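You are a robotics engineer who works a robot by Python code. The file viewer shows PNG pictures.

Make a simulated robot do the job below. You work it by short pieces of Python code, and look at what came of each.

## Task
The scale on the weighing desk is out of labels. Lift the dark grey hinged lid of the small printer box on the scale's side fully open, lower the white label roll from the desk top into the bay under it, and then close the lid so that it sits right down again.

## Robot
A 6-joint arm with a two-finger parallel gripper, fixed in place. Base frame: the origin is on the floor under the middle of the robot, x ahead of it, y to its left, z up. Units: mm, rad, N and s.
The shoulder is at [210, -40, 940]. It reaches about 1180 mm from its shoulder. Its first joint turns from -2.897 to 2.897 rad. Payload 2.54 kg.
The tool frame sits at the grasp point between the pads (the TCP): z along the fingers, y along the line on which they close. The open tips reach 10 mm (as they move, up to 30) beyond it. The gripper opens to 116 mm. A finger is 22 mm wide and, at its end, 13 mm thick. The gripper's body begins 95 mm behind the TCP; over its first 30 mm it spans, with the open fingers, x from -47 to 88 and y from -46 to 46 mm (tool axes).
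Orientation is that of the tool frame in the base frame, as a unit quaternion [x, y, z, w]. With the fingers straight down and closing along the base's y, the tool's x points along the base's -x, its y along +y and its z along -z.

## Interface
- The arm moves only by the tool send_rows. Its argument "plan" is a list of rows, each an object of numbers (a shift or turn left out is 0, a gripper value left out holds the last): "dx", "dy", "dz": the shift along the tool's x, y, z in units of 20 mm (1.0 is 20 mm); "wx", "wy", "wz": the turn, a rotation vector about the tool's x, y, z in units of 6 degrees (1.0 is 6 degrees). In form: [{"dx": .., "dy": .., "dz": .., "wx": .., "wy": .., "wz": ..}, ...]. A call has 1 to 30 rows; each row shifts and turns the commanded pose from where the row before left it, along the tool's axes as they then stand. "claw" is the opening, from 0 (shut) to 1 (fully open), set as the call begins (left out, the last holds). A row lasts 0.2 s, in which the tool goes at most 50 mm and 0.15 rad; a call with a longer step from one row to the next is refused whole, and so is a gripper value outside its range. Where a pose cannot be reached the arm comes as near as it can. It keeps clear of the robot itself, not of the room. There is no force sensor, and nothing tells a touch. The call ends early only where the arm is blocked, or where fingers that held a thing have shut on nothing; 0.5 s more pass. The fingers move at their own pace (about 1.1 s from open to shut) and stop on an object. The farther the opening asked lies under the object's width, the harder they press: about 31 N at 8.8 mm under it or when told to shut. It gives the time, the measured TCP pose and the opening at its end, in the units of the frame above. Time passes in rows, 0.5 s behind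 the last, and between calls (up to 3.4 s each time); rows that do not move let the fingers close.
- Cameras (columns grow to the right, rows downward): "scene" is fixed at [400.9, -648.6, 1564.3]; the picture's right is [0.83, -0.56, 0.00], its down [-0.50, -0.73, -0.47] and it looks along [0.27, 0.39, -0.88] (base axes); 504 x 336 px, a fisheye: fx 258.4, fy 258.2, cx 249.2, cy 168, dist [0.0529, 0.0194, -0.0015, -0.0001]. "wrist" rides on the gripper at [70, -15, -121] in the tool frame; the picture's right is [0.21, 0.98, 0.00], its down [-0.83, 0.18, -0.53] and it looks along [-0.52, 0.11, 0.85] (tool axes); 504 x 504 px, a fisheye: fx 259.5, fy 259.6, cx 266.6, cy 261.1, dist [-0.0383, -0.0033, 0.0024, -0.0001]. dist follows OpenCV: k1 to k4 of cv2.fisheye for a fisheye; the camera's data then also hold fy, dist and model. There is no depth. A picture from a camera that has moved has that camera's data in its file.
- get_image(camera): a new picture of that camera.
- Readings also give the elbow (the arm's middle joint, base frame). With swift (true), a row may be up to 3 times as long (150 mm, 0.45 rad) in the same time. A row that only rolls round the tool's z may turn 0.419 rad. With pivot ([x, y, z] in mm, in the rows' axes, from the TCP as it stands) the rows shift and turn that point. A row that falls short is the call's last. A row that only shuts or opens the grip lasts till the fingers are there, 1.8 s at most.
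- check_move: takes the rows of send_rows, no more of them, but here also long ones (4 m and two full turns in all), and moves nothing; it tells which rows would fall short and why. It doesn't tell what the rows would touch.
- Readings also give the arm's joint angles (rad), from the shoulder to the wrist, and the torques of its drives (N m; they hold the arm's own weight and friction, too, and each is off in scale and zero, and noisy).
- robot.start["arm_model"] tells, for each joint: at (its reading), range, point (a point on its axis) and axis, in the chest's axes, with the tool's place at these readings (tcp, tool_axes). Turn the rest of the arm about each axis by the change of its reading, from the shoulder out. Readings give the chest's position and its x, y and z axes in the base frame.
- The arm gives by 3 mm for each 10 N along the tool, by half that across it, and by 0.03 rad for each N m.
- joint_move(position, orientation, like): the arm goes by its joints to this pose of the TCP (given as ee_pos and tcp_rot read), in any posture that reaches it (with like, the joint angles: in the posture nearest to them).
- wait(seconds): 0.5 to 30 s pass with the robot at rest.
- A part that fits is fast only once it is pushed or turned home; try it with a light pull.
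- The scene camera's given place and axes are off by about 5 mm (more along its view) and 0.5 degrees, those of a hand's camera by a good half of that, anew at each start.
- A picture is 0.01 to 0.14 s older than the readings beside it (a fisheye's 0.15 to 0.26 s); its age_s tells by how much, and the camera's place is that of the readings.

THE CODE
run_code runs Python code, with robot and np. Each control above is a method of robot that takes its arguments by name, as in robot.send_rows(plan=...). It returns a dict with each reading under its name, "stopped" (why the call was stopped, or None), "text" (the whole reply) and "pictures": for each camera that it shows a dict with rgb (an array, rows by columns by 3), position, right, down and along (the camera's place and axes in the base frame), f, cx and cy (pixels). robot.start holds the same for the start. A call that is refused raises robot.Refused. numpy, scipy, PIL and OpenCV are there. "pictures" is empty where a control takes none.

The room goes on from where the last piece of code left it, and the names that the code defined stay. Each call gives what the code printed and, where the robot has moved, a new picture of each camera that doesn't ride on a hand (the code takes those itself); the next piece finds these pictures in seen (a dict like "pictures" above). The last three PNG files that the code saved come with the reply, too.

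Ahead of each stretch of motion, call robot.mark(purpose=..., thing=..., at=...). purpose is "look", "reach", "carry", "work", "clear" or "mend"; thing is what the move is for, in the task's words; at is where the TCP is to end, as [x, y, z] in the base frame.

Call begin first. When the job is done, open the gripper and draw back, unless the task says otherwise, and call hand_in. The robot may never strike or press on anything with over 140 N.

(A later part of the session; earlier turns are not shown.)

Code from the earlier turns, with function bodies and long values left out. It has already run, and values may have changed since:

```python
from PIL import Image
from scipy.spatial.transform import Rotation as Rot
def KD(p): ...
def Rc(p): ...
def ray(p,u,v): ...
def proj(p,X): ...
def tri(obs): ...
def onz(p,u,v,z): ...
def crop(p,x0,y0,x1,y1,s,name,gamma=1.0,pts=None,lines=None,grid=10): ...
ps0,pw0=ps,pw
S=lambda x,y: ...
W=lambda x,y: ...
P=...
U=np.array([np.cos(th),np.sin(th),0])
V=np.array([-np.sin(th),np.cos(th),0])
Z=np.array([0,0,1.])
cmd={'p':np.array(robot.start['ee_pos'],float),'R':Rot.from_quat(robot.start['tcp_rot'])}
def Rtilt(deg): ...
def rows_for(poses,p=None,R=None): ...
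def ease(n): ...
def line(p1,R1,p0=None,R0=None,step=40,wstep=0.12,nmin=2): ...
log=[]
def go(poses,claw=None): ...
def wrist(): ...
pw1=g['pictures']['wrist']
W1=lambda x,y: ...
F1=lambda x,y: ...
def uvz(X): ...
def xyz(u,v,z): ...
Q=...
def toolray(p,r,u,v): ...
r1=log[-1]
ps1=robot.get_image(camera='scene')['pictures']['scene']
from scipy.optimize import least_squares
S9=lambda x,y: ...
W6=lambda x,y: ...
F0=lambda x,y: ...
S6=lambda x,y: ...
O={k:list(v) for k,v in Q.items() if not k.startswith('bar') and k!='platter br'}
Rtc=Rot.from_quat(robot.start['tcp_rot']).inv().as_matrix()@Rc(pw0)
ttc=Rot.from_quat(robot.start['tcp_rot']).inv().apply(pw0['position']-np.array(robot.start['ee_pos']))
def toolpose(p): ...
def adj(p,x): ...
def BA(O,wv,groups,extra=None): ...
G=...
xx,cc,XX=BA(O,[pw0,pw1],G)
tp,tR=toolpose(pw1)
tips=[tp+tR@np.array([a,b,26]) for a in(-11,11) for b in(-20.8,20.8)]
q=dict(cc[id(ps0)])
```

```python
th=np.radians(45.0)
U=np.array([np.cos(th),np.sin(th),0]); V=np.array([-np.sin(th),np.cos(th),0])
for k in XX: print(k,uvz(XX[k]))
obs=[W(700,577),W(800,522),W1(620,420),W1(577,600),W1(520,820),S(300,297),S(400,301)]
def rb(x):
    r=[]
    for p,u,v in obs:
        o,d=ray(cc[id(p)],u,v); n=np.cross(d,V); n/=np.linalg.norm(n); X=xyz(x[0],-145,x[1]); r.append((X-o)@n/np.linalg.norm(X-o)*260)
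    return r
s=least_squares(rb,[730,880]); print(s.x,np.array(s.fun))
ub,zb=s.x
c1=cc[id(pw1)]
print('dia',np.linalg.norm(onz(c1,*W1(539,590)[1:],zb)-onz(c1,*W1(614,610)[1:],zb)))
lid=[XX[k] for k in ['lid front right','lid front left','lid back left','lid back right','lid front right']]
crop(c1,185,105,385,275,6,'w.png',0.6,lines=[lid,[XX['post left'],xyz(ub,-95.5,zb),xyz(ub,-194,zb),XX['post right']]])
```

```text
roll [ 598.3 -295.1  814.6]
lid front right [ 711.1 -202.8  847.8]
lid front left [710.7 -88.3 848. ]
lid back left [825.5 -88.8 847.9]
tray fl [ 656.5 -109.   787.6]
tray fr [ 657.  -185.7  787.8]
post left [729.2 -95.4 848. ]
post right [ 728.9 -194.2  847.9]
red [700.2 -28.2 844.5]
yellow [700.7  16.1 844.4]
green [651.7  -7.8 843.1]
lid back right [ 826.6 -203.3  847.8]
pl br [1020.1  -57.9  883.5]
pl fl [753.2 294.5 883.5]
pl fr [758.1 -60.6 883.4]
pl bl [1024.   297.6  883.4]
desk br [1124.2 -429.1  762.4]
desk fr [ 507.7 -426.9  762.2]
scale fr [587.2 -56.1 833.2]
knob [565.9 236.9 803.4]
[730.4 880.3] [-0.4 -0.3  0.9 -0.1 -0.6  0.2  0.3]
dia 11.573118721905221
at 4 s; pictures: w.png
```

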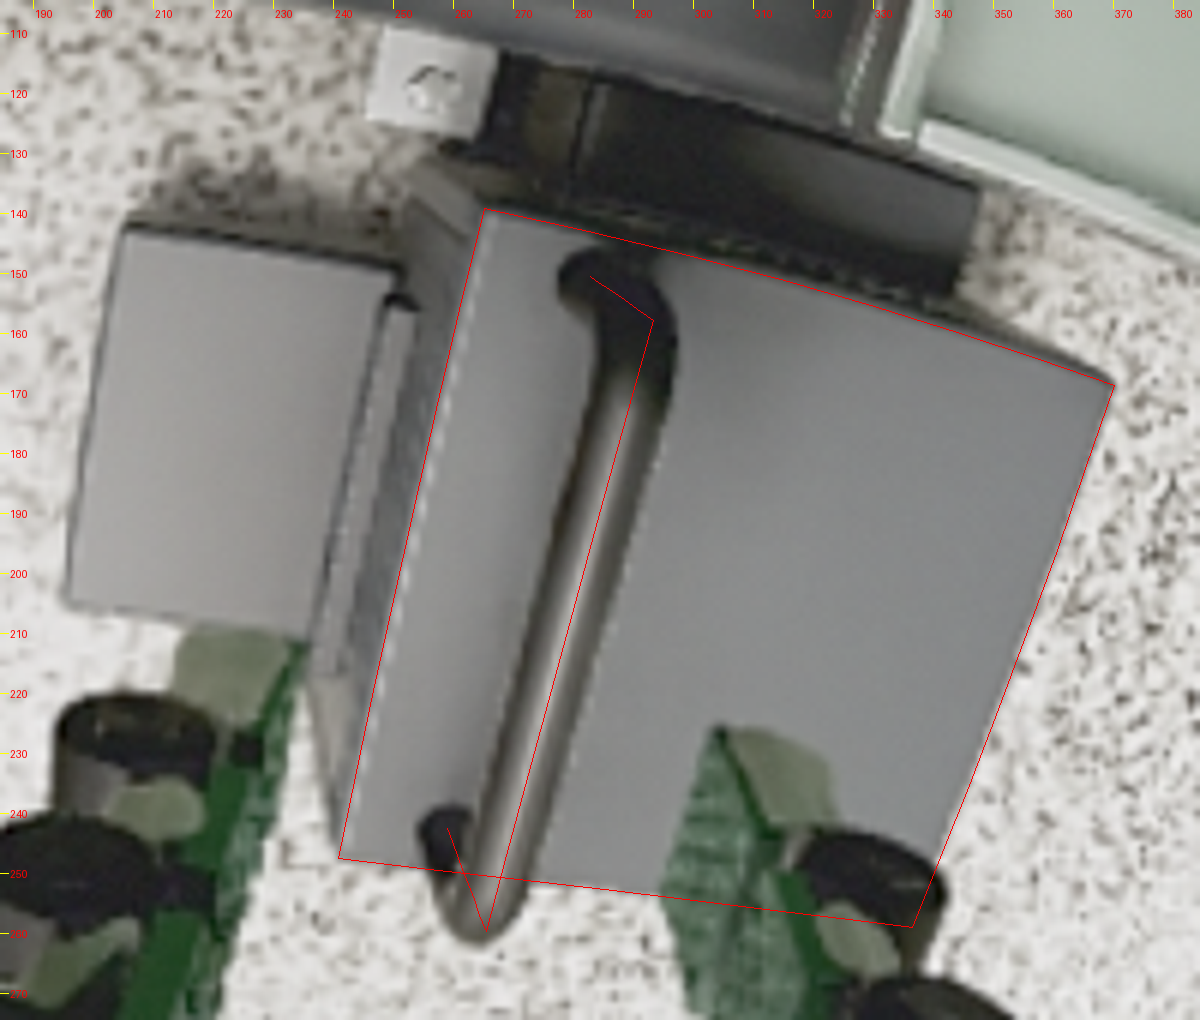

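```python
def tray(p,u,v):
    o,d=ray(p,u,v); tp,tR=toolpose(p); return tR.T@(o-tp),tR.T@d
for nm,c in [('tip',W1(718,727)),('tip back',W1(815,757)),('pad end',W1(770,835)),('k1 in',W1(795,870)),('k1 out',W1(947,890)),('k2 in',F1(648,548)),('k2 out',F1(713,563)),('k3 in',F1(672,620)),('k3 out',F1(746,635)),
  ('Ltip',W1(303,643)),('Ltip back',W1(178,640)),('Lk1 in',W1(215,725)),('Lk1 out',W1(55,730)),('Lk2 out',F1(359,497)),('Lk3 out',F1(322,565))]:
    o,d=tray(*c); print(nm,o+d*(11-o[0])/d[0], o+d*(12-o[0])/d[0])
vb=-146.; barc=np.array([729.5,879.5]); hinge=np.array([826.,844.]); off=13.
def barpos(a,barc=None,h=None):
    b=globals()['barc'] if barc is None else barc; h=hinge if h is None else h
    a=np.radians(a); d=b-h
    return h+np.array([d[0]*np.cos(a)+d[1]*np.sin(a),-d[0]*np.sin(a)+d[1]*np.cos(a)])
def lidpose(a,t):
    b=barpos(a); R=Rtilt(t); return xyz(b[0],vb,b[1])-R.apply([0,0,off]),R
for t1 in (15,20,23):
    pp=[lidpose(0,-35)]+[lidpose(a,-35+(t1+35)*min(1,a/100)) for a in np.linspace(6,120,20)]
    print(t1,robot.check_move(plan=rows_for(pp))['text'])
```

```text
tip [11.  21.1 24.7] [12.  20.4 22.2]
tip back [11.  31.4 22.5] [12.  30.6 20. ]
pad end [11.  23.   2.1] [12.  22.4 -0. ]
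k1 in [11.  24.4 -3.8] [12.  23.8 -5.8]
k1 out [11.  40.  -1.4] [12.  39.  -3.4]
k2 in [ 11.   23.8 -26. ] [ 12.   23.1 -27.6]
k2 out [ 11.   40.4 -27.3] [ 12.   39.5 -28.9]
k3 in [ 11.   24.4 -49.9] [ 12.   23.7 -51.1]
k3 out [ 11.   40.9 -51.6] [ 12.   40.  -52.8]
Ltip [ 11.  -22.2  24.5] [ 12.  -22.1  22.1]
Ltip back [ 11.  -34.1  19.5] [ 12.  -33.8  17.2]
Lk1 in [ 11.  -27.5   2.2] [ 12.  -27.3   0.1]
Lk1 out [ 11.  -40.5  -4.3] [ 12.  -40.1  -6.2]
Lk2 out [ 11.  -41.4 -27.1] [ 12.  -40.9 -28.7]
Lk3 out [ 11.  -41.3 -51.7] [ 12.  -40.9 -52.8]
15 every row is in reach
20 every row is in reach
23 every row is in reach
at 4 s; pictures: scene
```

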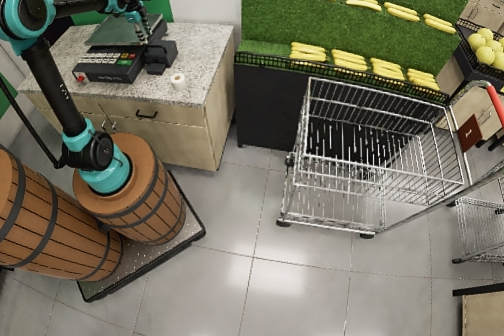

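```python
off=12.
def bez(ctrl,R1,n,R0=None,rfrac=(0,1)):
    R0=cmd['R'] if R0 is None else R0
    from math import comb
    ctrl=np.array(ctrl,float); m=len(ctrl)-1
    tt=np.linspace(0,1,400); C=sum(comb(m,i)*((1-tt)**(m-i)*tt**i)[:,None]*ctrl[i] for i in range(m+1))
    L=np.r_[0,np.cumsum(np.linalg.norm(np.diff(C,axis=0),axis=1))]; L/=L[-1]
    w=(R0.inv()*R1).as_rotvec(); out=[]
    for s in ease(n):
        f=np.clip((s-rfrac[0])/(rfrac[1]-rfrac[0]),0,1)
        out.append((np.array([np.interp(s,L,C[:,k]) for k in range(3)]),R0*Rot.from_rotvec(w*f)))
    return out
print('display',[ (uvz(X),e) for X,e in [tri([(cc[id(ps0)],)+S6(722,3)[1:],(cc[id(pw0)],)+F0(661,688)[1:]])]])
pg,Rg=lidpose(0,-30)
robot.mark(purpose='reach',thing='dark grey hinged lid',at=pg.tolist())
r=go(bez([cmd['p'],pg-Rg.apply([0,0,45]),pg],Rg,8,rfrac=(0,0.7)),claw=29/116)
pw2=wrist(); c2=adj(pw2,xx[6:12])
print(uvz(toolpose(pw2)[0]),uvz(pg))
crop(c2,130,60,420,400,4,'w.png',0.6,lines=[lid,[XX['post left'],xyz(729.5,-95.5,879.5),xyz(729.5,-194,879.5),XX['post right']]])
```

```text
display [(array([1027.7,   -3.3,  961.6]), [np.float64(1.977136632600786), np.float64(1.977136632601161)])]
t 6.2 stopped None pos [613.5, 406.1, 891.2] err uvz [-2.5 -0.7  1.3] rot err deg [ 0.1 -0.1 -0.1] gap 28.4
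  q [-0.85, 0.213, 0.0, 2.332, -0.04, 1.051, 1.642] tau [0.39, -19.5, -0.41, -14.39, 0.25, -0.65, -0.44]
[ 723.8 -145.6  889. ] [ 723.5 -146.   889.9]
at 6 s; pictures: scene, w.png
```

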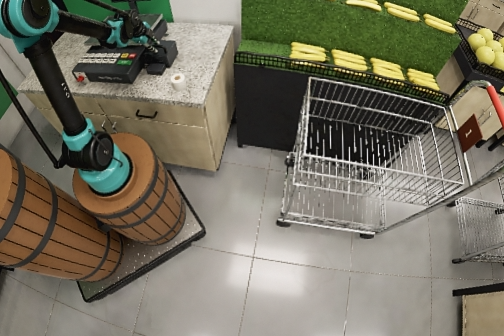

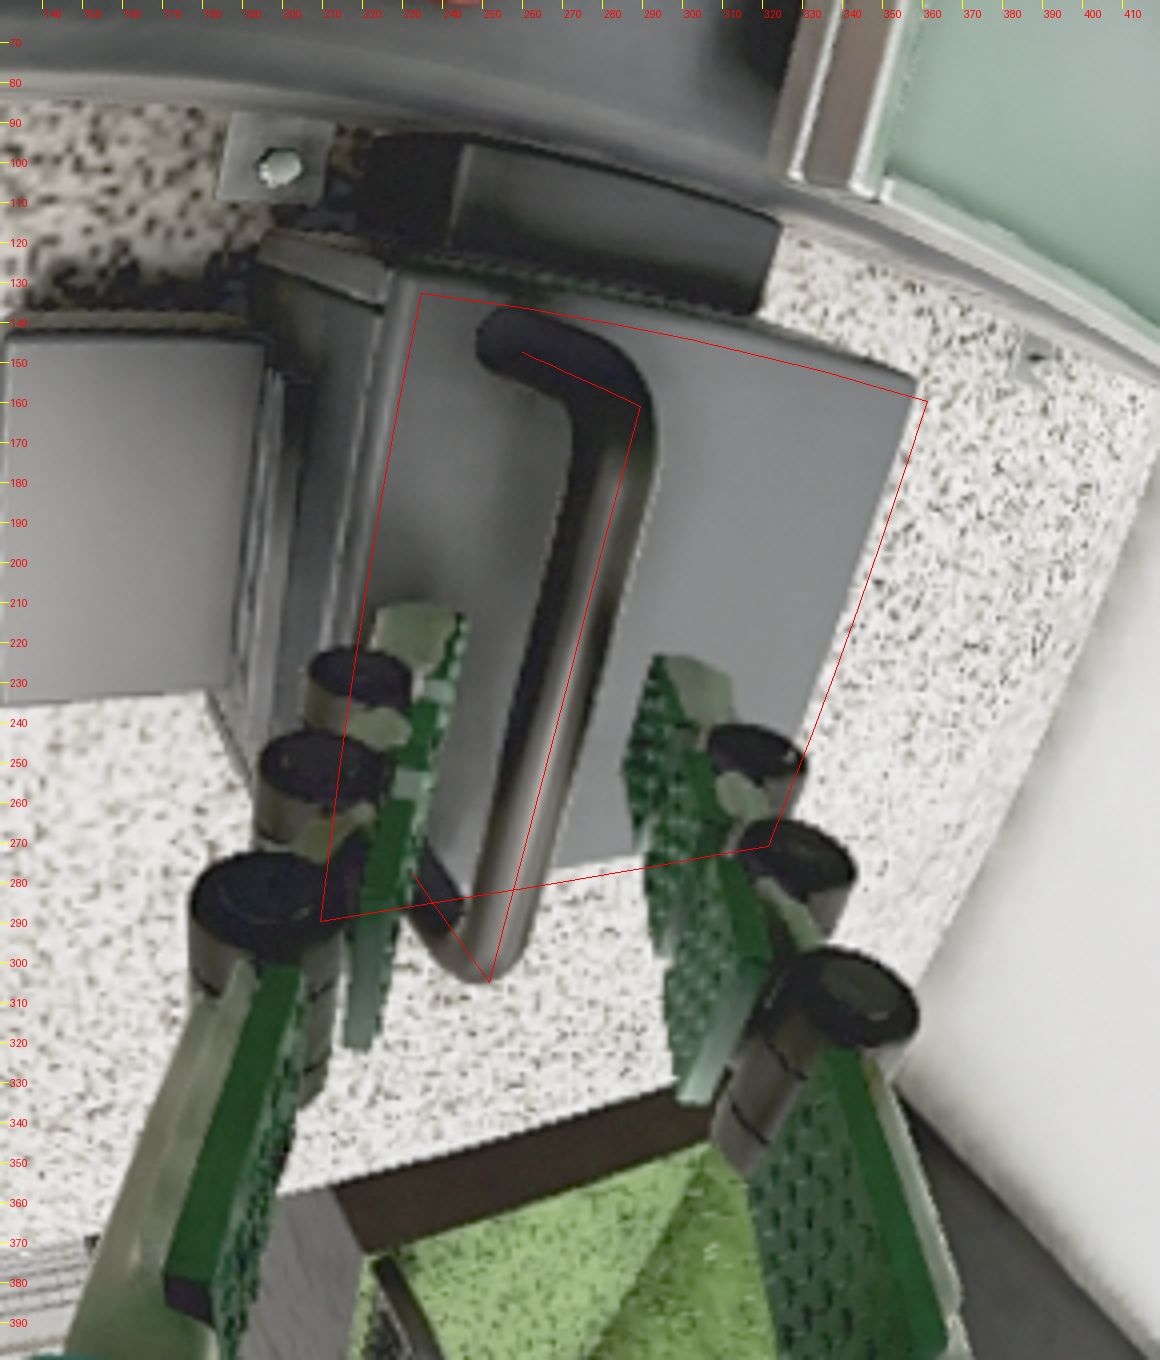

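```python
pw2=wrist(); c2=adj(pw2,xx[6:12])
print(uvz(toolpose(pw2)[0]),uvz(pg))
crop(c2,100,10,420,340,4,'w.png',0.6,pts=[XX[k] for k in XX])
```

```text
[ 723.8 -145.6  889. ] [ 723.5 -146.   889.9]
at 6 s; pictures: w.png
```

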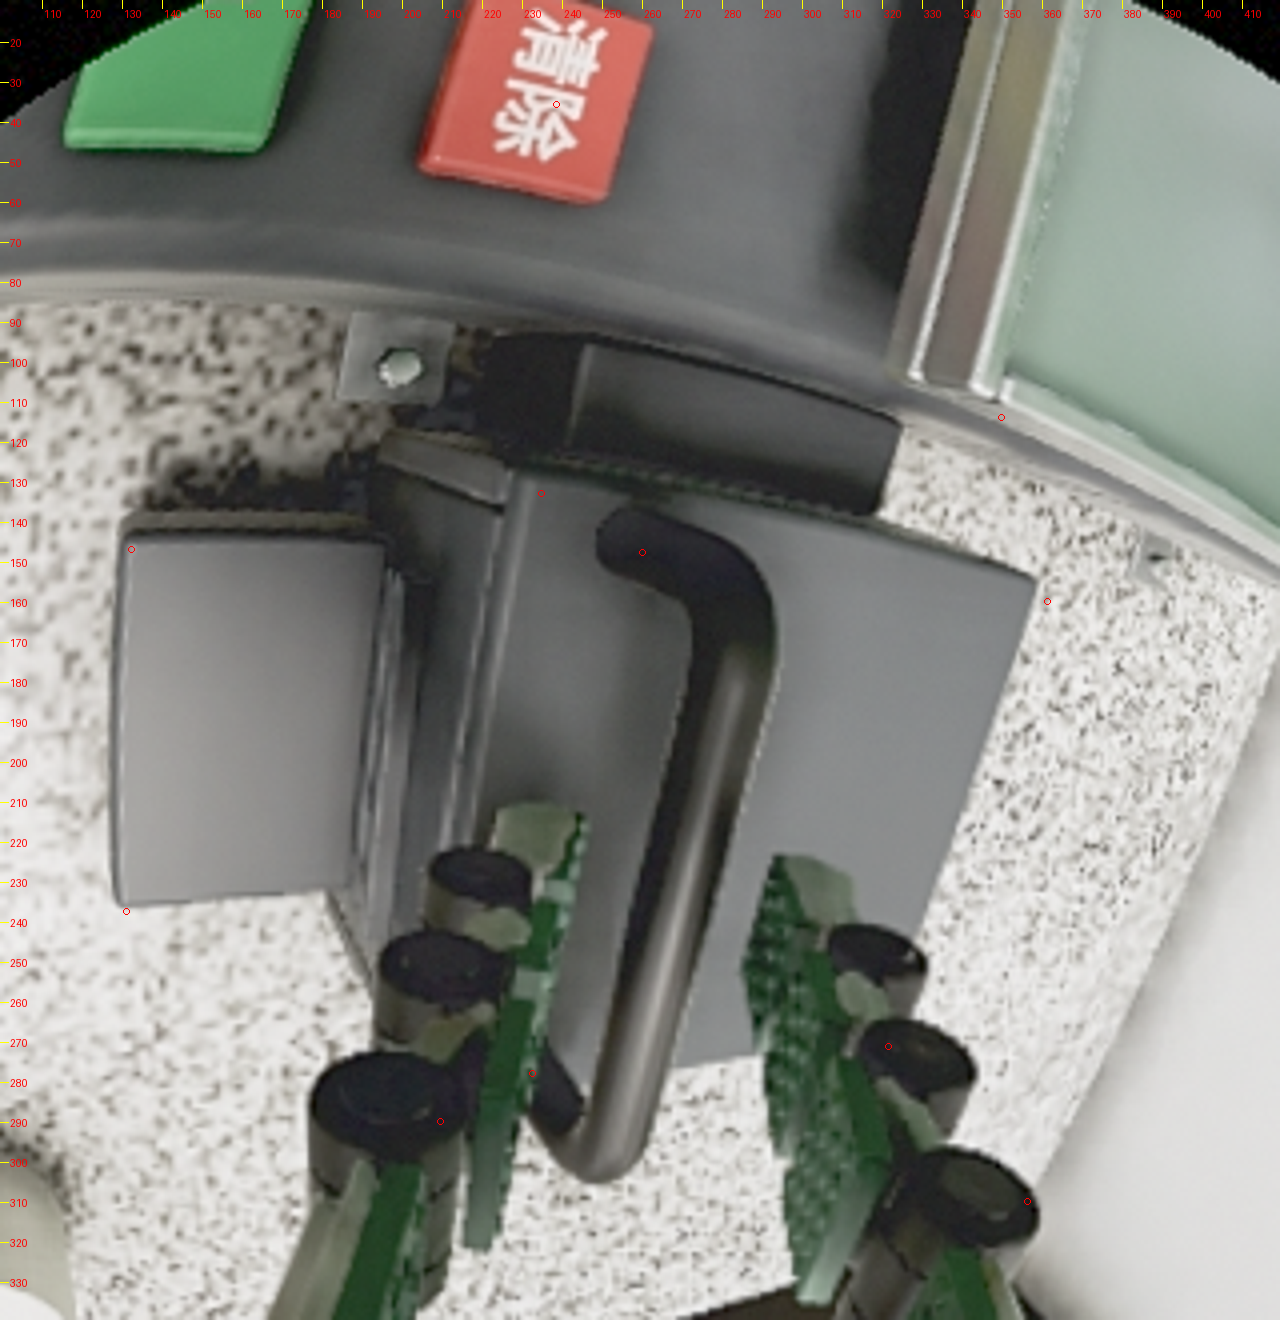

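```python
W2=lambda x,y:(pw2,100+x/4-.5,10+y/4-.5)
O['red'].append(W2(546,88)); O['tray fl'].append(W2(124,539)); O['tray fr'].append(W2(119,906)); O['lid front left'].append(W2(526,470)); O['lid back left'].append(W2(1037,581)); O['post left'].append(W2(632,540))
O['bolt']=[W1(438,90),W2(400,368)]
O['bracket']=[W1(980,190),W2(900,426)]
O['bracket2']=[W1(597,82),W2(588,345)]
xx,cc,XX=BA(O,[pw0,pw1,pw2],G)
obs=[W(700,577),W(800,522),W1(620,420),W1(577,600),W1(520,820),S(300,297),S(400,301),W2(728,700),W2(683,880),W2(632,1080)]
s=least_squares(rb,[730,880]); print(s.x,np.array(s.fun))
tp,tR=toolpose(pw2); print('bar in tool',tR.T@(xyz(s.x[0],-146,s.x[1])-tp))
```

```text
cost 30.80641619374166 
 [[ 2.09  0.55  0.95 -0.24  0.69  0.27]
 [-0.07 -0.41  0.91 -0.02  0.17  0.  ]
 [ 0.06  0.11  0.08  0.01  0.01  0.07]
 [-0.47 -1.26 -0.52  0.    0.01 -0.2 ]
 [ 0.38  0.87  0.54 -0.02  0.01  0.07]]
roll [ 598.6 -294.2  812.5] sd [2.5 2.4 3.3] res [0.3 0.7 0.2]
lid front right [ 711.5 -202.3  844.9] sd [2.5 2.1 2.8] res [0.1 0.9 0.3]
lid front left [710.8 -86.7 845.1] sd [2.3 1.9 2.8] res [0.5 0.7 0.8 0.6]
lid back left [825.9 -87.  844.7] sd [2.7 2.3 2.8] res [0.1 0.9 0.8]
tray fl [ 656.8 -108.   786.2] sd [2.3 1.9 3.3] res [0.2 0.6 0.  0.1]
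tray fr [ 657.3 -185.1  786.5] sd [2.4 2.1 3.3] res [0.2 0.7 0.6 0.4]
post left [729.9 -94.9 845.2] sd [2.4 2.  2.8] res [0.  0.4 0.5 0.3]
post right [ 729.4 -193.7  845. ] sd [2.5 2.1 2.8] res [0.6 0.  0.6]
red [700.2 -26.9 843.3] sd [2.3 2.1 2.9] res [0.2 0.2 0.5 0.2]
yellow [700.7  17.  843.2] sd [2.4 2.2 3. ] res [0.3 0.7 0.3]
green [651.8  -6.8 841.2] sd [2.4 2.  3.4] res [0.3 0.2 0.1]
lid back right [ 827.2 -202.5  844.9] sd [3.3 2.8 2.8] res [0.9 0.3]
pl br [1020.3  -56.7  881.6] sd [4.1 3.8 3.6] res [0.7 0.7 0.3]
pl fl [753.6 295.6 881.6] sd [3.2 3.3 3.6] res [0.5 0.2]
pl fr [758.3 -59.6 881.5] sd [2.5 2.2 3.6] res [0.9 2.3 0.5]
pl bl [1024.4  298.7  881.5] sd [3.9 4.7 3.6] res [0.4 0.2]
desk br [1124.9 -427.9  759.8] sd [5.5 3.4 3.7] res [0.4 0.6 0.2]
desk fr [ 507.9 -426.5  759.6] sd [3.  3.8 3.6] res [1.5 0.5]
scale fr [587.3 -55.2 831.4] sd [2.3 2.  3.6] res [0.8 0.6 0.1]
knob [566.  238.1 801.6] sd [3.  3.2 6.3] res [0.7 0.3]
bolt [712.2 -72.1 761.6] sd [2.6 2.4 7.8] res [0.1 0.1]
bracket [807.  -62.5 810.9] sd [2.9 2.7 4.1] res [0.3 0.2]
bracket2 [731.  -63.6 812.1] sd [2.5 2.3 4.5] res [0.1 0.1]
[730.6 878.5] [-0.4 -0.3  0.9 -0.1 -0.6  0.2  0.3  0.2 -0.1 -0.2]
bar in tool [-0.4  0.6 12.5]
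at 6 s; pictures: none, as the robot has not moved
```

```python
barc=np.array([729.5,879.5]); hinge=np.array([825.3,843.3])   # commanded frame (arm rests ~1 mm low)
robot.mark(purpose='reach',thing='dark grey hinged lid',at=cmd['p'].tolist())
r=go([(cmd['p'],cmd['R'])],claw=5.5/116)
def tiltof(a): return -30+52*min(1,a/92)
def arc(a0,a1,n): return [lidpose(a,tiltof(a)) for a in a0+(a1-a0)*ease(n)]
if 7<r['finger_gap']<15:
    pp=arc(0,55,9)
    robot.mark(purpose='work',thing='dark grey hinged lid',at=pp[-1][0].tolist())
    r=go(pp)
```

```text
t 6.9 stopped None pos [613.3, 405.6, 891.1] err uvz [-3.  -0.9  1.2] rot err deg [ 0.1 -0.1 -0.1] gap 11.5
  q [-0.85, 0.213, 0.0, 2.332, -0.038, 1.051, 1.644] tau [0.54, -18.83, -0.48, -14.16, 0.19, -0.73, -0.45]
t 9.0 stopped None pos [666.2, 459.7, 957.9] err uvz [-4.1 -0.   3.4] rot err deg [ 0.6 -0.3  0.3] gap 11.5
  q [-0.831, 0.492, 0.0, 1.902, -0.002, 1.6, 1.621] tau [-0.36, -25.51, -0.51, -12.16, 0.99, -1.02, -0.6]
at 9 s; pictures: scene
```

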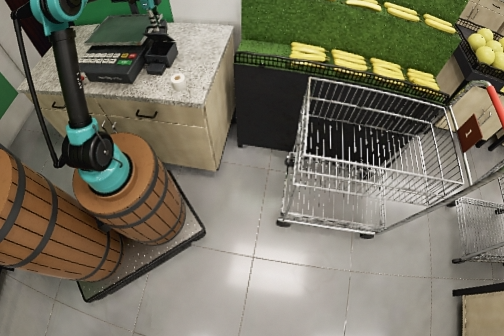

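```python
pw3=wrist(); c3=adj(pw3,xx[6:12])
def lidpt(u,v,z,a,h=(826,842)):
    b=barpos(a,np.array([u,z]),np.array(h,float)); return xyz(b[0],v,b[1])
def lidlines(a,h=(826,842)):
    return [[lidpt(u,v,845,a,h) for u,v in [(711,-87),(826,-87),(826,-202.4),(711,-202.4),(711,-87)]],[lidpt(730,v,z,a,h) for v,z in [(-95,845),(-95,878),(-194,878),(-194,845)]]]
print(uvz(toolpose(pw3)[0]),uvz(cmd['p']))
crop(c3,70,40,420,400,3,'w.png',0.6,lines=lidlines(55))
crop(seen['scene'],120,0,200,80,11,'s.png',0.6)
```

```text
[ 798.4 -145.8  957.5] [ 800.2 -146.   954.5]
at 9 s; pictures: w.png, s.png
```

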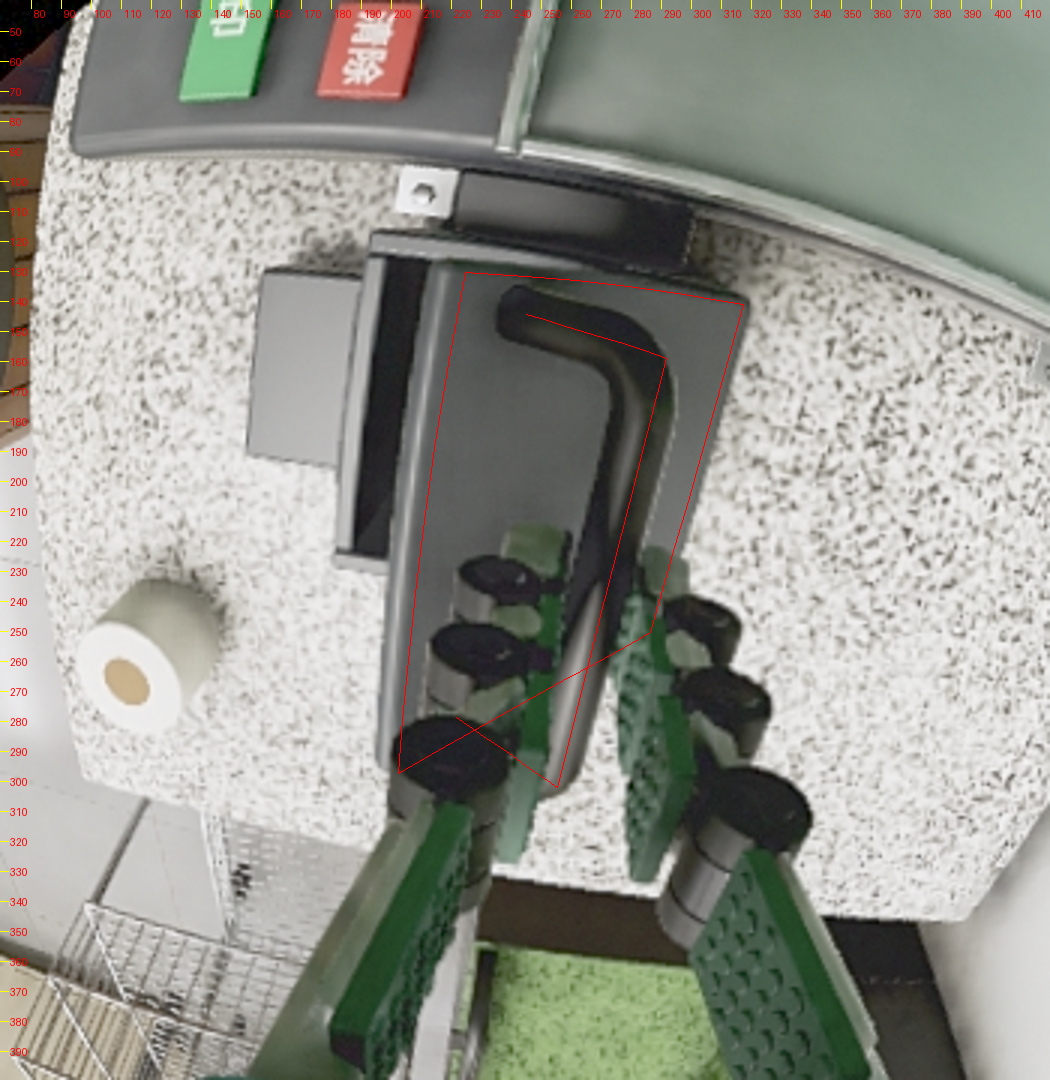

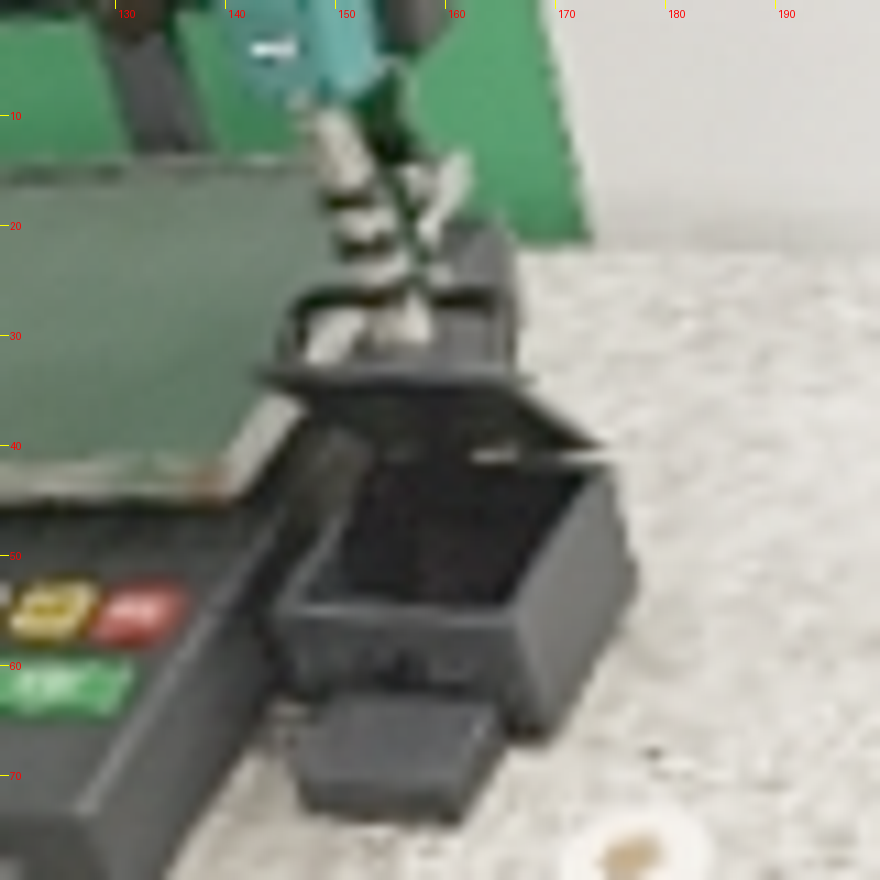

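```python
crop(c3,180,85,330,185,8,'w.png',0.55)
crop(c3,170,205,290,315,8,'w2.png',0.55)
crop(c3,85,220,155,295,10,'w3.png',1.2)
```

```text
at 9 s; pictures: w.png, w2.png, w3.png
```

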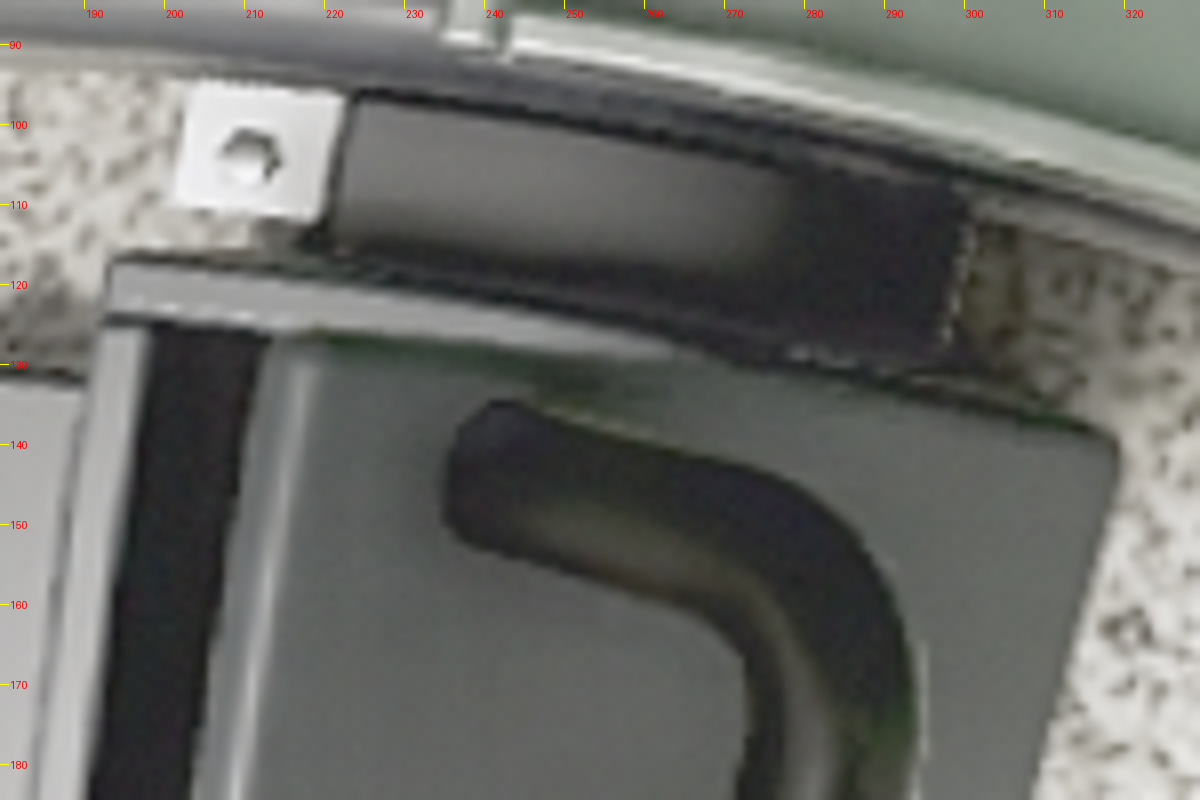

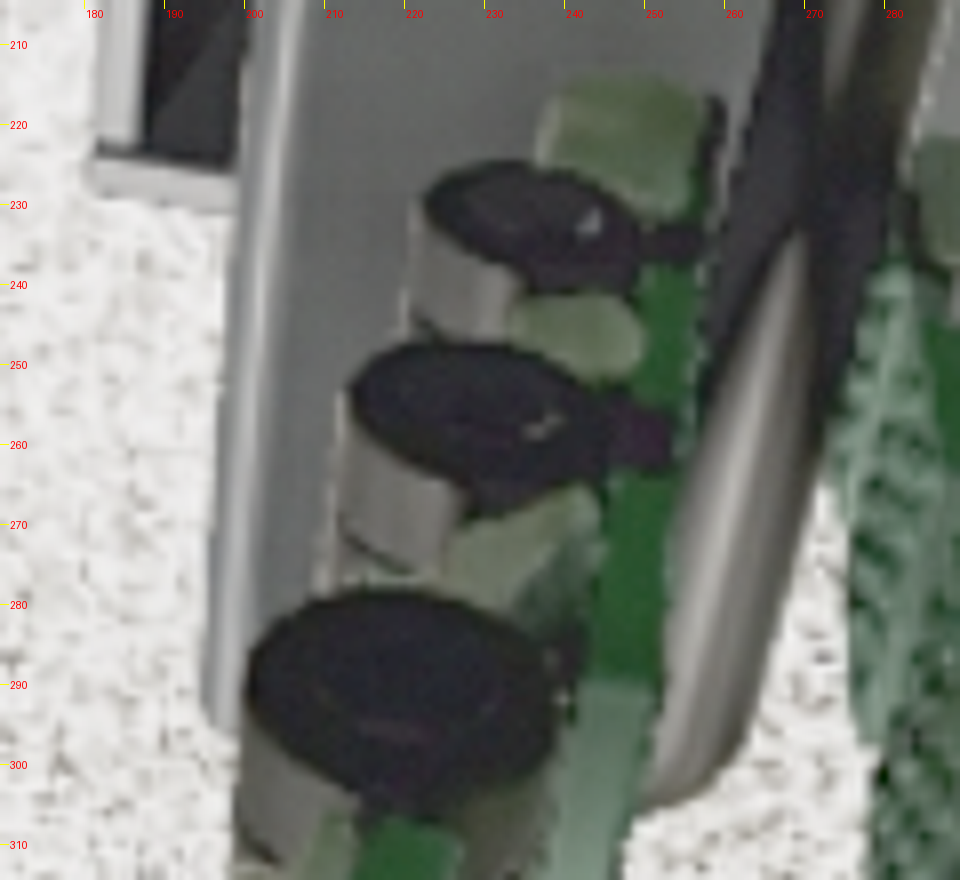

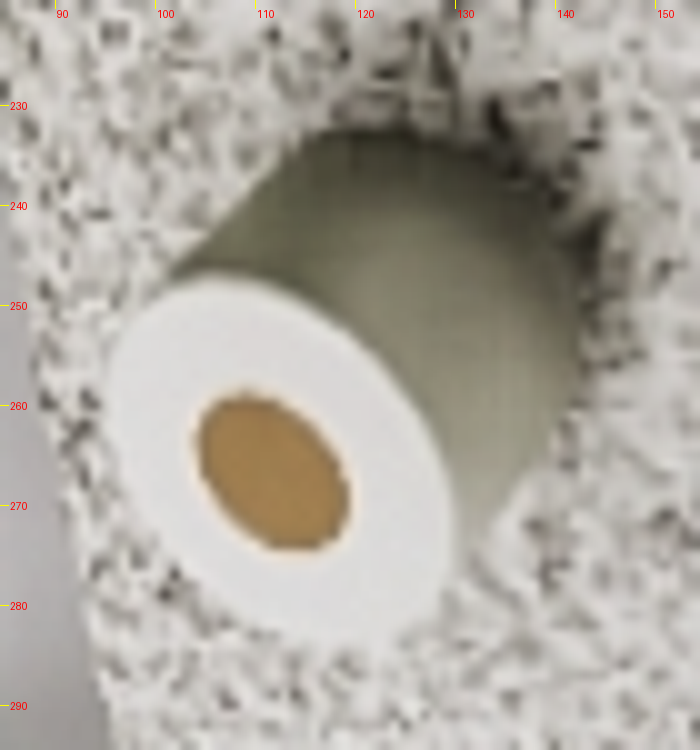

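```python
A3=lambda x,y:(pw3,180+x/8-.5,85+y/8-.5)
B3=lambda x,y:(pw3,170+x/8-.5,205+y/8-.5)
C3=lambda x,y:(pw3,85+x/10-.5,220+y/10-.5)
D3=lambda x,y:(pw3,70+x/3-.5,40+y/3-.5)
O['bolt'].append(A3(250,160)); O['bracket2'].append(A3(355,97)); O['roll'].append(C3(273,471)); O['tray fl'].append(D3(263,272)); O['tray fr'].append(D3(247,455)); O['desk fr'].append(D3(82,778)); O['desk br'].append(D3(968,920))
xx,cc,XX=BA(O,[pw0,pw1,pw2,pw3],G)
c3=cc[id(pw3)]
lo=[('lid front left',A3(315,336)),('lid back left',A3(1122,438)),('post left',A3(508,476)),('lid front right',B3(232,740))]
def rl(x):
    r=[]
    for k,(p,u,v) in lo:
        r+=list(proj(c3,lidpt(*uvz(XX[k]),x[0],x[1:]))[0]-[u,v])
    return r
s=least_squares(rl,[55,826,842]); print(s.x,np.array(s.fun),np.sqrt(np.diag(np.linalg.inv(s.jac.T@s.jac))))
for c in [A3(112,260),A3(150,326),B3(86,192),B3(143,155)]: print(uvz(onz(c3,*c[1:],839)))
```

```text
cost 44.0205410542032 
 [[ 3.12  0.58  1.2  -0.18  0.68  0.2 ]
 [ 0.44 -0.95  1.2  -0.05  0.26  0.13]
 [-0.11  0.32 -0.06 -0.02 -0.   -0.  ]
 [ 0.18 -1.14 -1.36  0.01  0.02 -0.45]
 [ 0.51  0.7   0.16 -0.01  0.02  0.03]
 [-0.46 -0.28  1.45  0.01  0.01  0.44]]
roll [ 600.1 -294.9  812.2] sd [2.1 2.3 2.8] res [0.4 0.4 0.5 0.6]
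lid front right [ 713.  -201.8  844.7] sd [2.3 2.  2.6] res [0.1 1.  0.3]
lid front left [711.9 -85.9 844.8] sd [2.2 1.9 2.6] res [0.5 0.7 0.8 0.6]
lid back left [827.5 -86.2 844.5] sd [2.6 2.3 2.6] res [0.1 0.7 0.6]
tray fl [ 657.9 -107.2  786.4] sd [2.1 1.9 2.6] res [0.3 0.7 0.2 0.  0.1]
tray fr [ 658.3 -184.3  786.9] sd [2.1 2.  2.6] res [0.3 0.7 0.3 0.1 0.5]
post left [731.1 -94.1 844.9] sd [2.2 1.9 2.6] res [0.  0.4 0.6 0.3]
post right [ 730.9 -193.1  844.8] sd [2.3 2.  2.6] res [0.5 0.  0.6]
red [701.1 -26.1 843.4] sd [2.3 2.  2.8] res [0.2 0.3 0.4 0.2]
yellow [701.6  17.9 843.3] sd [2.4 2.1 2.8] res [0.3 0.7 0.3]
green [652.7  -6.  841.3] sd [2.3 2.  3.2] res [0.2 0.2 0.1]
lid back right [ 828.6 -201.8  844.6] sd [3.2 2.8 2.6] res [0.8 0.2]
pl br [1020.9  -55.2  882.2] sd [4.1 3.9 3.5] res [0.8 0.7 0.3]
pl fl [754.4 296.4 882.2] sd [3.2 3.3 3.5] res [0.4 0.2]
pl fr [759.2 -58.6 882.1] sd [2.4 2.2 3.5] res [1.  2.4 0.5]
pl bl [1025.4  299.7  882.2] sd [4.  4.8 3.5] res [0.5 0.2]
desk br [1127.6 -425.5  759.8] sd [4.8 3.2 3.3] res [0.3 0.9 0.4 0.9]
desk fr [ 508.7 -429.7  759.9] sd [2.5 3.5 3.3] res [0.9 1.5 0.8]
scale fr [588.2 -54.6 831.3] sd [2.2 2.  3.4] res [0.8 0.5 0.1]
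knob [567.2 239.1 801.1] sd [3.  3.1 6. ] res [0.6 0.3]
bolt [712.7 -71.3 764. ] sd [2.2 2.  3.2] res [0.2 0.1 0.1]
bracket [808.3 -61.6 810.9] sd [2.8 2.7 3.9] res [0.4 0.3]
bracket2 [734.4 -62.2 806.5] sd [2.2 2.  2.7] res [1.  0.4 0.6]
[ 52.1 831.2 841.5] [ 0.   1.4 -0.1  1.4 -1.6 -1.1  1.7  0.1] [0.6 1.3 0.8]
[716.4 -85.8 839. ]
[722.2 -93.3 839. ]
[ 715.3 -202.   839. ]
[ 722.9 -195.2  839. ]
at 9 s; pictures: none, as the robot has not moved
```

```python
hinge=np.array([830.5,844.])
def settled():
    p=wrist(); tp,tR=toolpose(p); e=uvz(tp-cmd['p']); b=uvz(cmd['p']+cmd['R'].apply([0,0,off])); rad=b[[0,2]]-hinge; rad/=np.linalg.norm(rad)
    print('  settled',uvz(tp),'err',e,'radial %.1f tang %.1f'%(e[[0,2]]@rad,e[[0,2]]@[rad[1],-rad[0]]),'rot',np.degrees((cmd['R'].inv()*Rot.from_matrix(tR)).as_rotvec()))
    return p
pp=[lidpose(53+(95-53)*s,tiltof(55)+(22-tiltof(55))*s) for s in ease(8)]
robot.mark(purpose='work',thing='dark grey hinged lid',at=pp[-1][0].tolist())
r=go(pp); pw4=settled()
def lidlines(a,h=(832,842)):
    return [[lidpt(u,v,844.7,a,h) for u,v in [(712.3,-86),(828,-86),(828,-201.8),(712.3,-201.8),(712.3,-86)]],[lidpt(731.2,v,z,a,h) for v,z in [(-94,844.7),(-94,877.7),(-193,877.7),(-193,844.7)]]]
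crop(adj(pw4,xx[6:12]),110,60,370,360,4,'w.png',0.6,lines=lidlines(95))
```

```text
t 10.9 stopped None pos [723.1, 516.9, 954.9] err uvz [-2.4  0.2  2.3] rot err deg [ 0.2 -0.4  0.4] gap 11.5
  q [-0.822, 0.925, 0.0, 1.637, 0.009, 1.957, 1.616] tau [-0.7, -37.15, -0.59, -13.47, 0.97, 0.67, -0.56]
  settled [ 877.7 -145.9  953.8] err [-1.5  0.1  1.2] radial 0.5 tang -1.9 rot [ 0.1 -0.4  0.5]
at 11 s; pictures: scene, w.png
```

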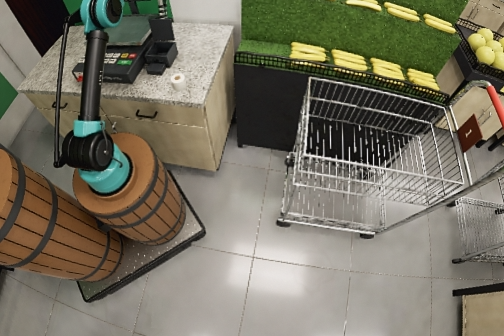

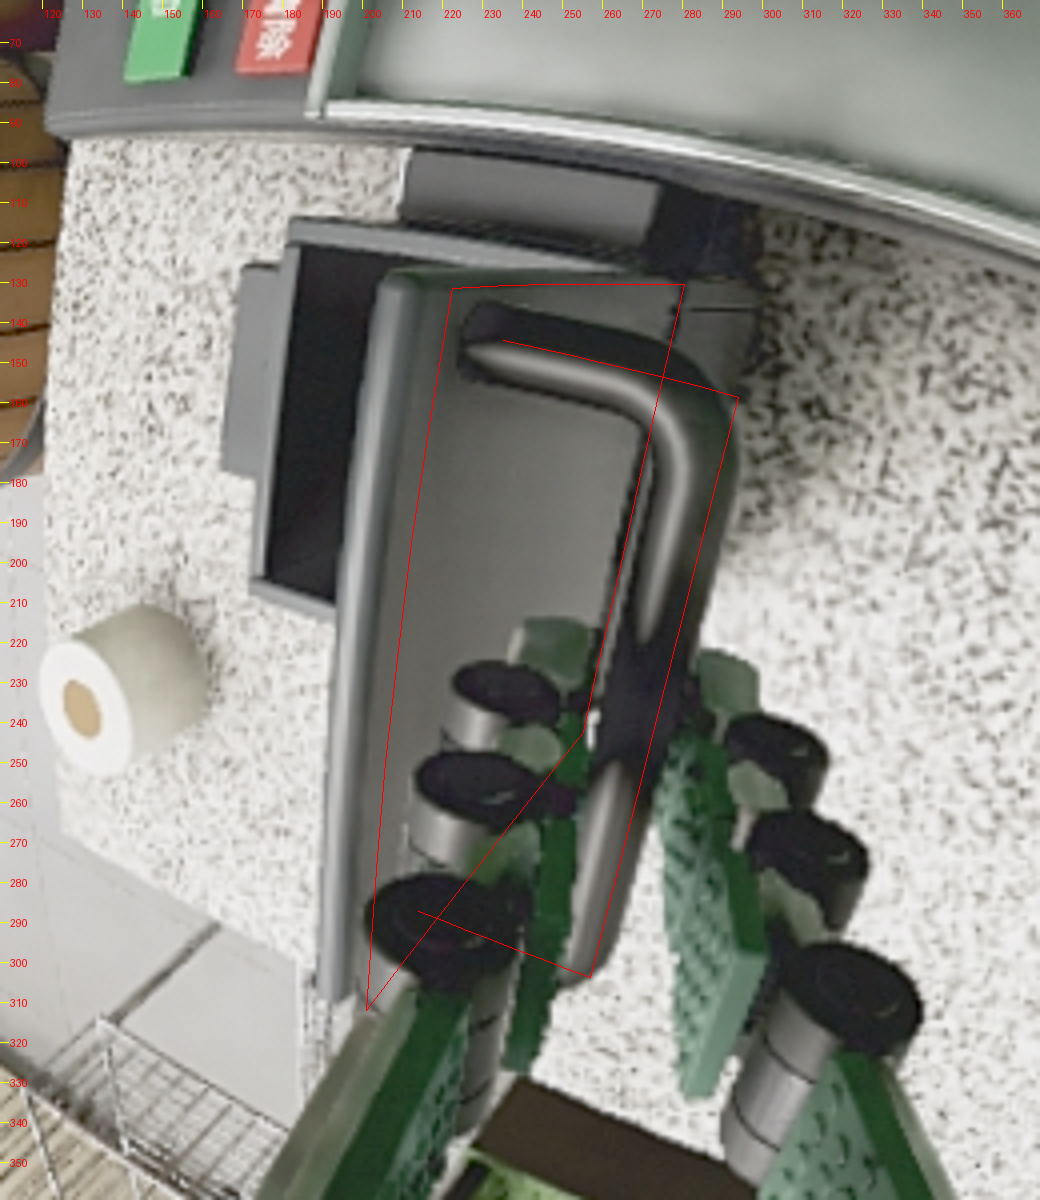

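```python
acur=95
for a in (102.5,107.5,112.5):
    pp=[lidpose(acur+(a-acur)*s,22) for s in ease(3 if a-acur>6 else 2)]
    robot.mark(purpose='work',thing='dark grey hinged lid',at=pp[-1][0].tolist())
    r=go(pp); acur=a; pw5=settled()
    if r['joint torques'][5]<-0.8 or r['stopped'] or r['finger_gap']>12.5: break
print(acur)
crop(adj(pw5,xx[6:12]),110,60,370,360,4,'w.png',0.6,lines=lidlines(acur-2))
```

```text
t 11.8 stopped None pos [730.0, 522.5, 949.5] err uvz [-5.9 -0.7  3.5] rot err deg [ 0.6 -0.3  0.4] gap 11.5
  q [-0.822, 0.965, 0.0, 1.616, 0.01, 1.965, 1.616] tau [-3.55, -32.63, -0.49, -13.61, 1.6, -3.58, -0.52]
  settled [ 886.5 -145.6  947.8] err [-5.   0.4  1.7] radial -1.2 tang -5.2 rot [ 0.6 -0.3  0.5]
102.5
at 12 s; pictures: scene, w.png
```

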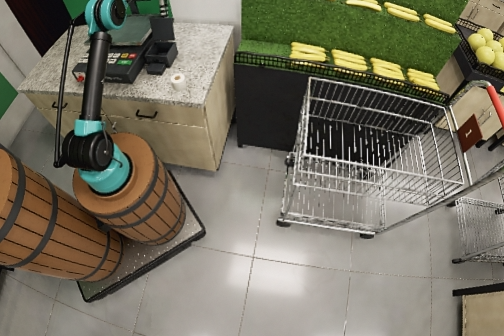

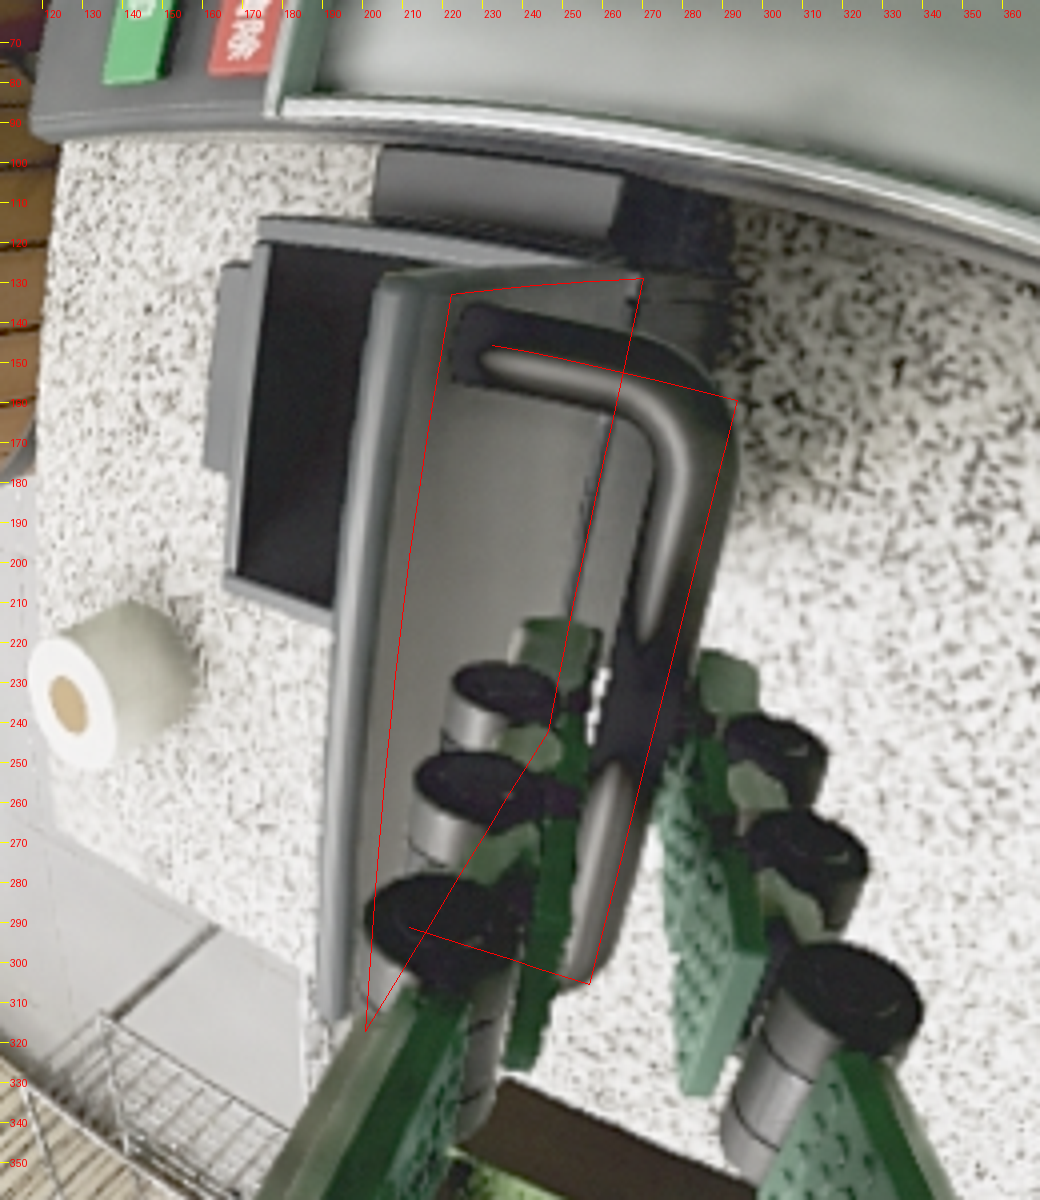

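```python
def wavg(n=12,cam='wrist'):
    L=[robot.get_image(camera=cam)['pictures'][cam] for i in range(n)]
    p=dict(L[-1]); p['rgbf']=np.mean([l['rgb'].astype(float) for l in L],0); p['rgb']=p['rgbf'].round().astype(np.uint8); return p
def stretch(p,lo,hi):
    q=dict(p); q['rgb']=(np.clip((p.get('rgbf',p['rgb']).astype(float)-lo)/(hi-lo),0,1)*255).astype(np.uint8); return q
pw5=wavg()
print(pw5['rgb'][160,170:200,1])
crop(stretch(pw5,0,25),150,100,230,225,8,'w.png',1)
# roll size
top=[onz(c3,*C3(*c)[1:],812.2) for c in [(215,272),(140,298),(104,385),(125,490),(230,610),(345,646),(430,610),(454,520),(420,405),(330,310)]]
T=np.array([uvz(t)[:2] for t in top]); s=least_squares(lambda x:np.linalg.norm(T-x[:2],axis=1)-x[2],[600,-295,29]); print(s.x,s.fun)
rollc=s.x
def circ(u,v,z,r): return [xyz(u+r*np.cos(t),v+r*np.sin(t),z) for t in np.linspace(0,2*np.pi,25)]
crop(c3,85,220,155,295,10,'w3.png',1.2,lines=[circ(*rollc[:2],812.2,rollc[2]),circ(*rollc[:2],760,rollc[2])])
```

```text
[115 118  78  13   8  11  11  11  10  10  10  10  10  10  10  10  10  10
  10  10  10  10   9   9  10  11  11  10  11  35]
[ 600.2 -295.1   32.2] [-0.2 -0.2 -0.5  0.3  0.5 -0.2 -0.2 -0.5  0.5  0.4]
at 12 s; pictures: w.png, w3.png
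```

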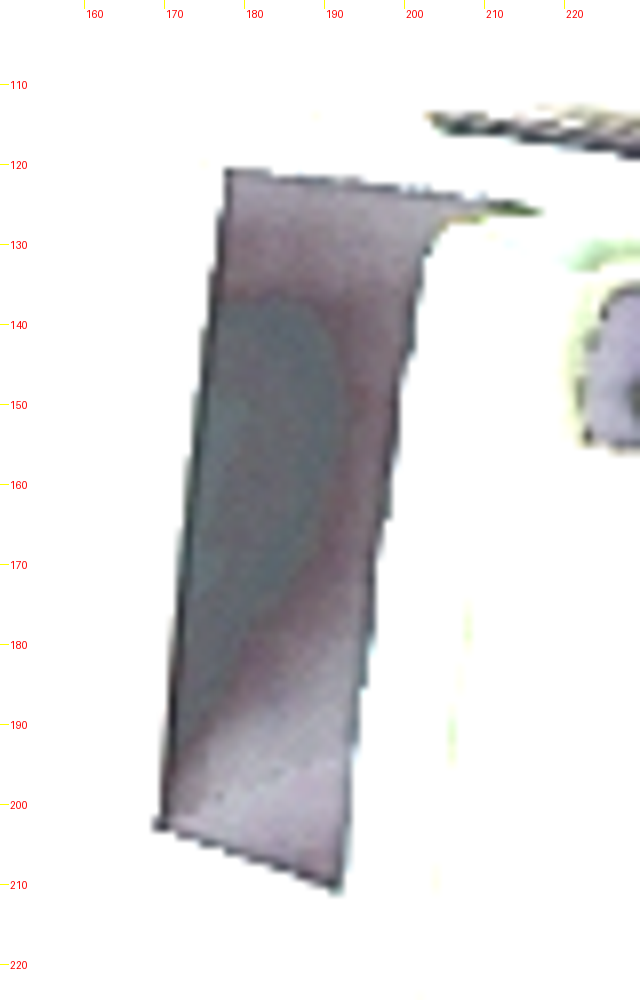

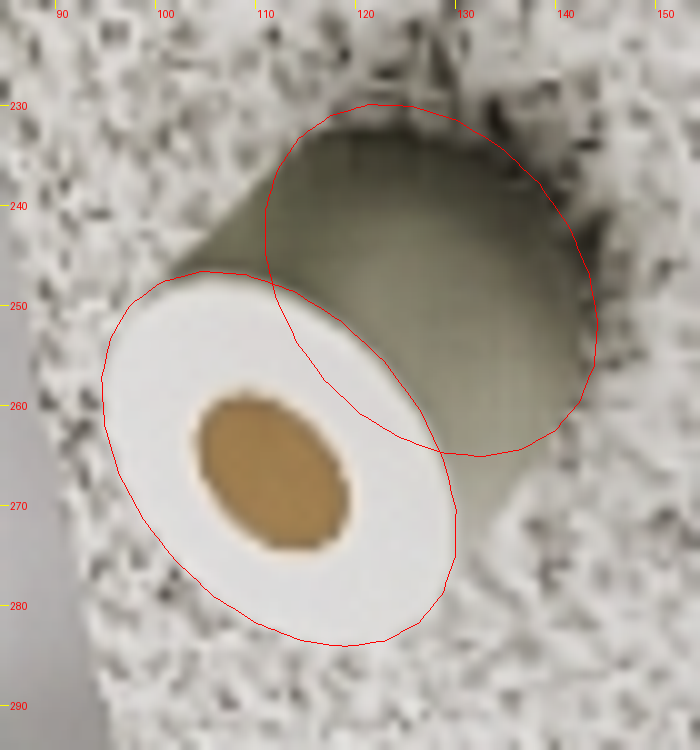

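```python
pe,Re=lidpose(100.2,22)
pmid=xyz(780,-205,1012); Rmid=Rot.from_rotvec([0,0,np.radians(18)])*Rtilt(4)
robot.mark(purpose='clear',thing='dark grey hinged lid',at=pmid.tolist())
r=go([(pe,Re)],claw=21/116)
pw6=settled()
crop(adj(pw6,xx[6:12]),110,60,370,360,3,'w0.png',0.6,lines=lidlines(98))
if r['finger_gap']>17:
    pp=bez([pe,pe-Re.apply([0,0,70]),xyz(915,-150,1045),pmid],Rmid,11,rfrac=(0.22,1))
    for p,R in pp: print(uvz(p),uvz(p+R.apply([0,-20,27])))
    r=go(pp)
    pw7=wavg(); 
    Image.fromarray(pw7['rgb']).resize((1008,1008),Image.BICUBIC).save('w.png')
```

```text
t 13.2 stopped None pos [730.5, 523.3, 949.1] err uvz [-1.2 -0.5  0.9] rot err deg [-0.  -0.  -0.1] gap 20.8
  q [-0.822, 0.955, 0.0, 1.623, 0.014, 1.957, 1.609] tau [0.74, -39.24, -0.47, -16.22, 0.3, 0.82, -0.46]
  settled [ 887.6 -146.6  948.1] err [-0.2 -0.6 -0.1] radial -0.2 tang -0.1 rot [-0. -0.  0.]
[ 890.6 -146.   955.3] [ 862.  -146.   937.8]
[ 895.3 -146.2  968. ] [ 866.6 -146.2  950.5]
[ 900.3 -147.1  986. ] [ 871.6 -147.1  968.4]
[ 900.1 -150.9 1008. ] [ 872.1 -151.8  989.5]
[ 883.4 -160.7 1022.6] [ 856.4 -162.8 1002.7]
[ 859.8 -171.5 1025.1] [ 834.1 -174.9 1003.8]
[ 836.8 -181.5 1023.3] [ 812.3 -185.9 1000.6]
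[ 816.1 -190.2 1019.9] [ 792.9 -195.5  996.2]
[ 799.1 -197.2 1016.4] [ 777.1 -203.2  991.8]
[ 786.9 -202.2 1013.7] [ 765.7 -208.7  988.5]
[ 780. -205. 1012.] [ 759.2 -211.7  986.5]
t 15.9 stopped None pos [693.0, 403.4, 1012.9] err uvz [-4.7  0.2  0.9] rot err deg [ 0.  -0.   0.1] gap 20.8
  q [-0.752, 0.433, 0.0, 1.794, -0.026, 1.637, 1.222] tau [0.91, -27.94, -0.5, -16.73, 0.2, 0.39, -0.42]
at 16 s; pictures: scene, w0.png, w.png
```

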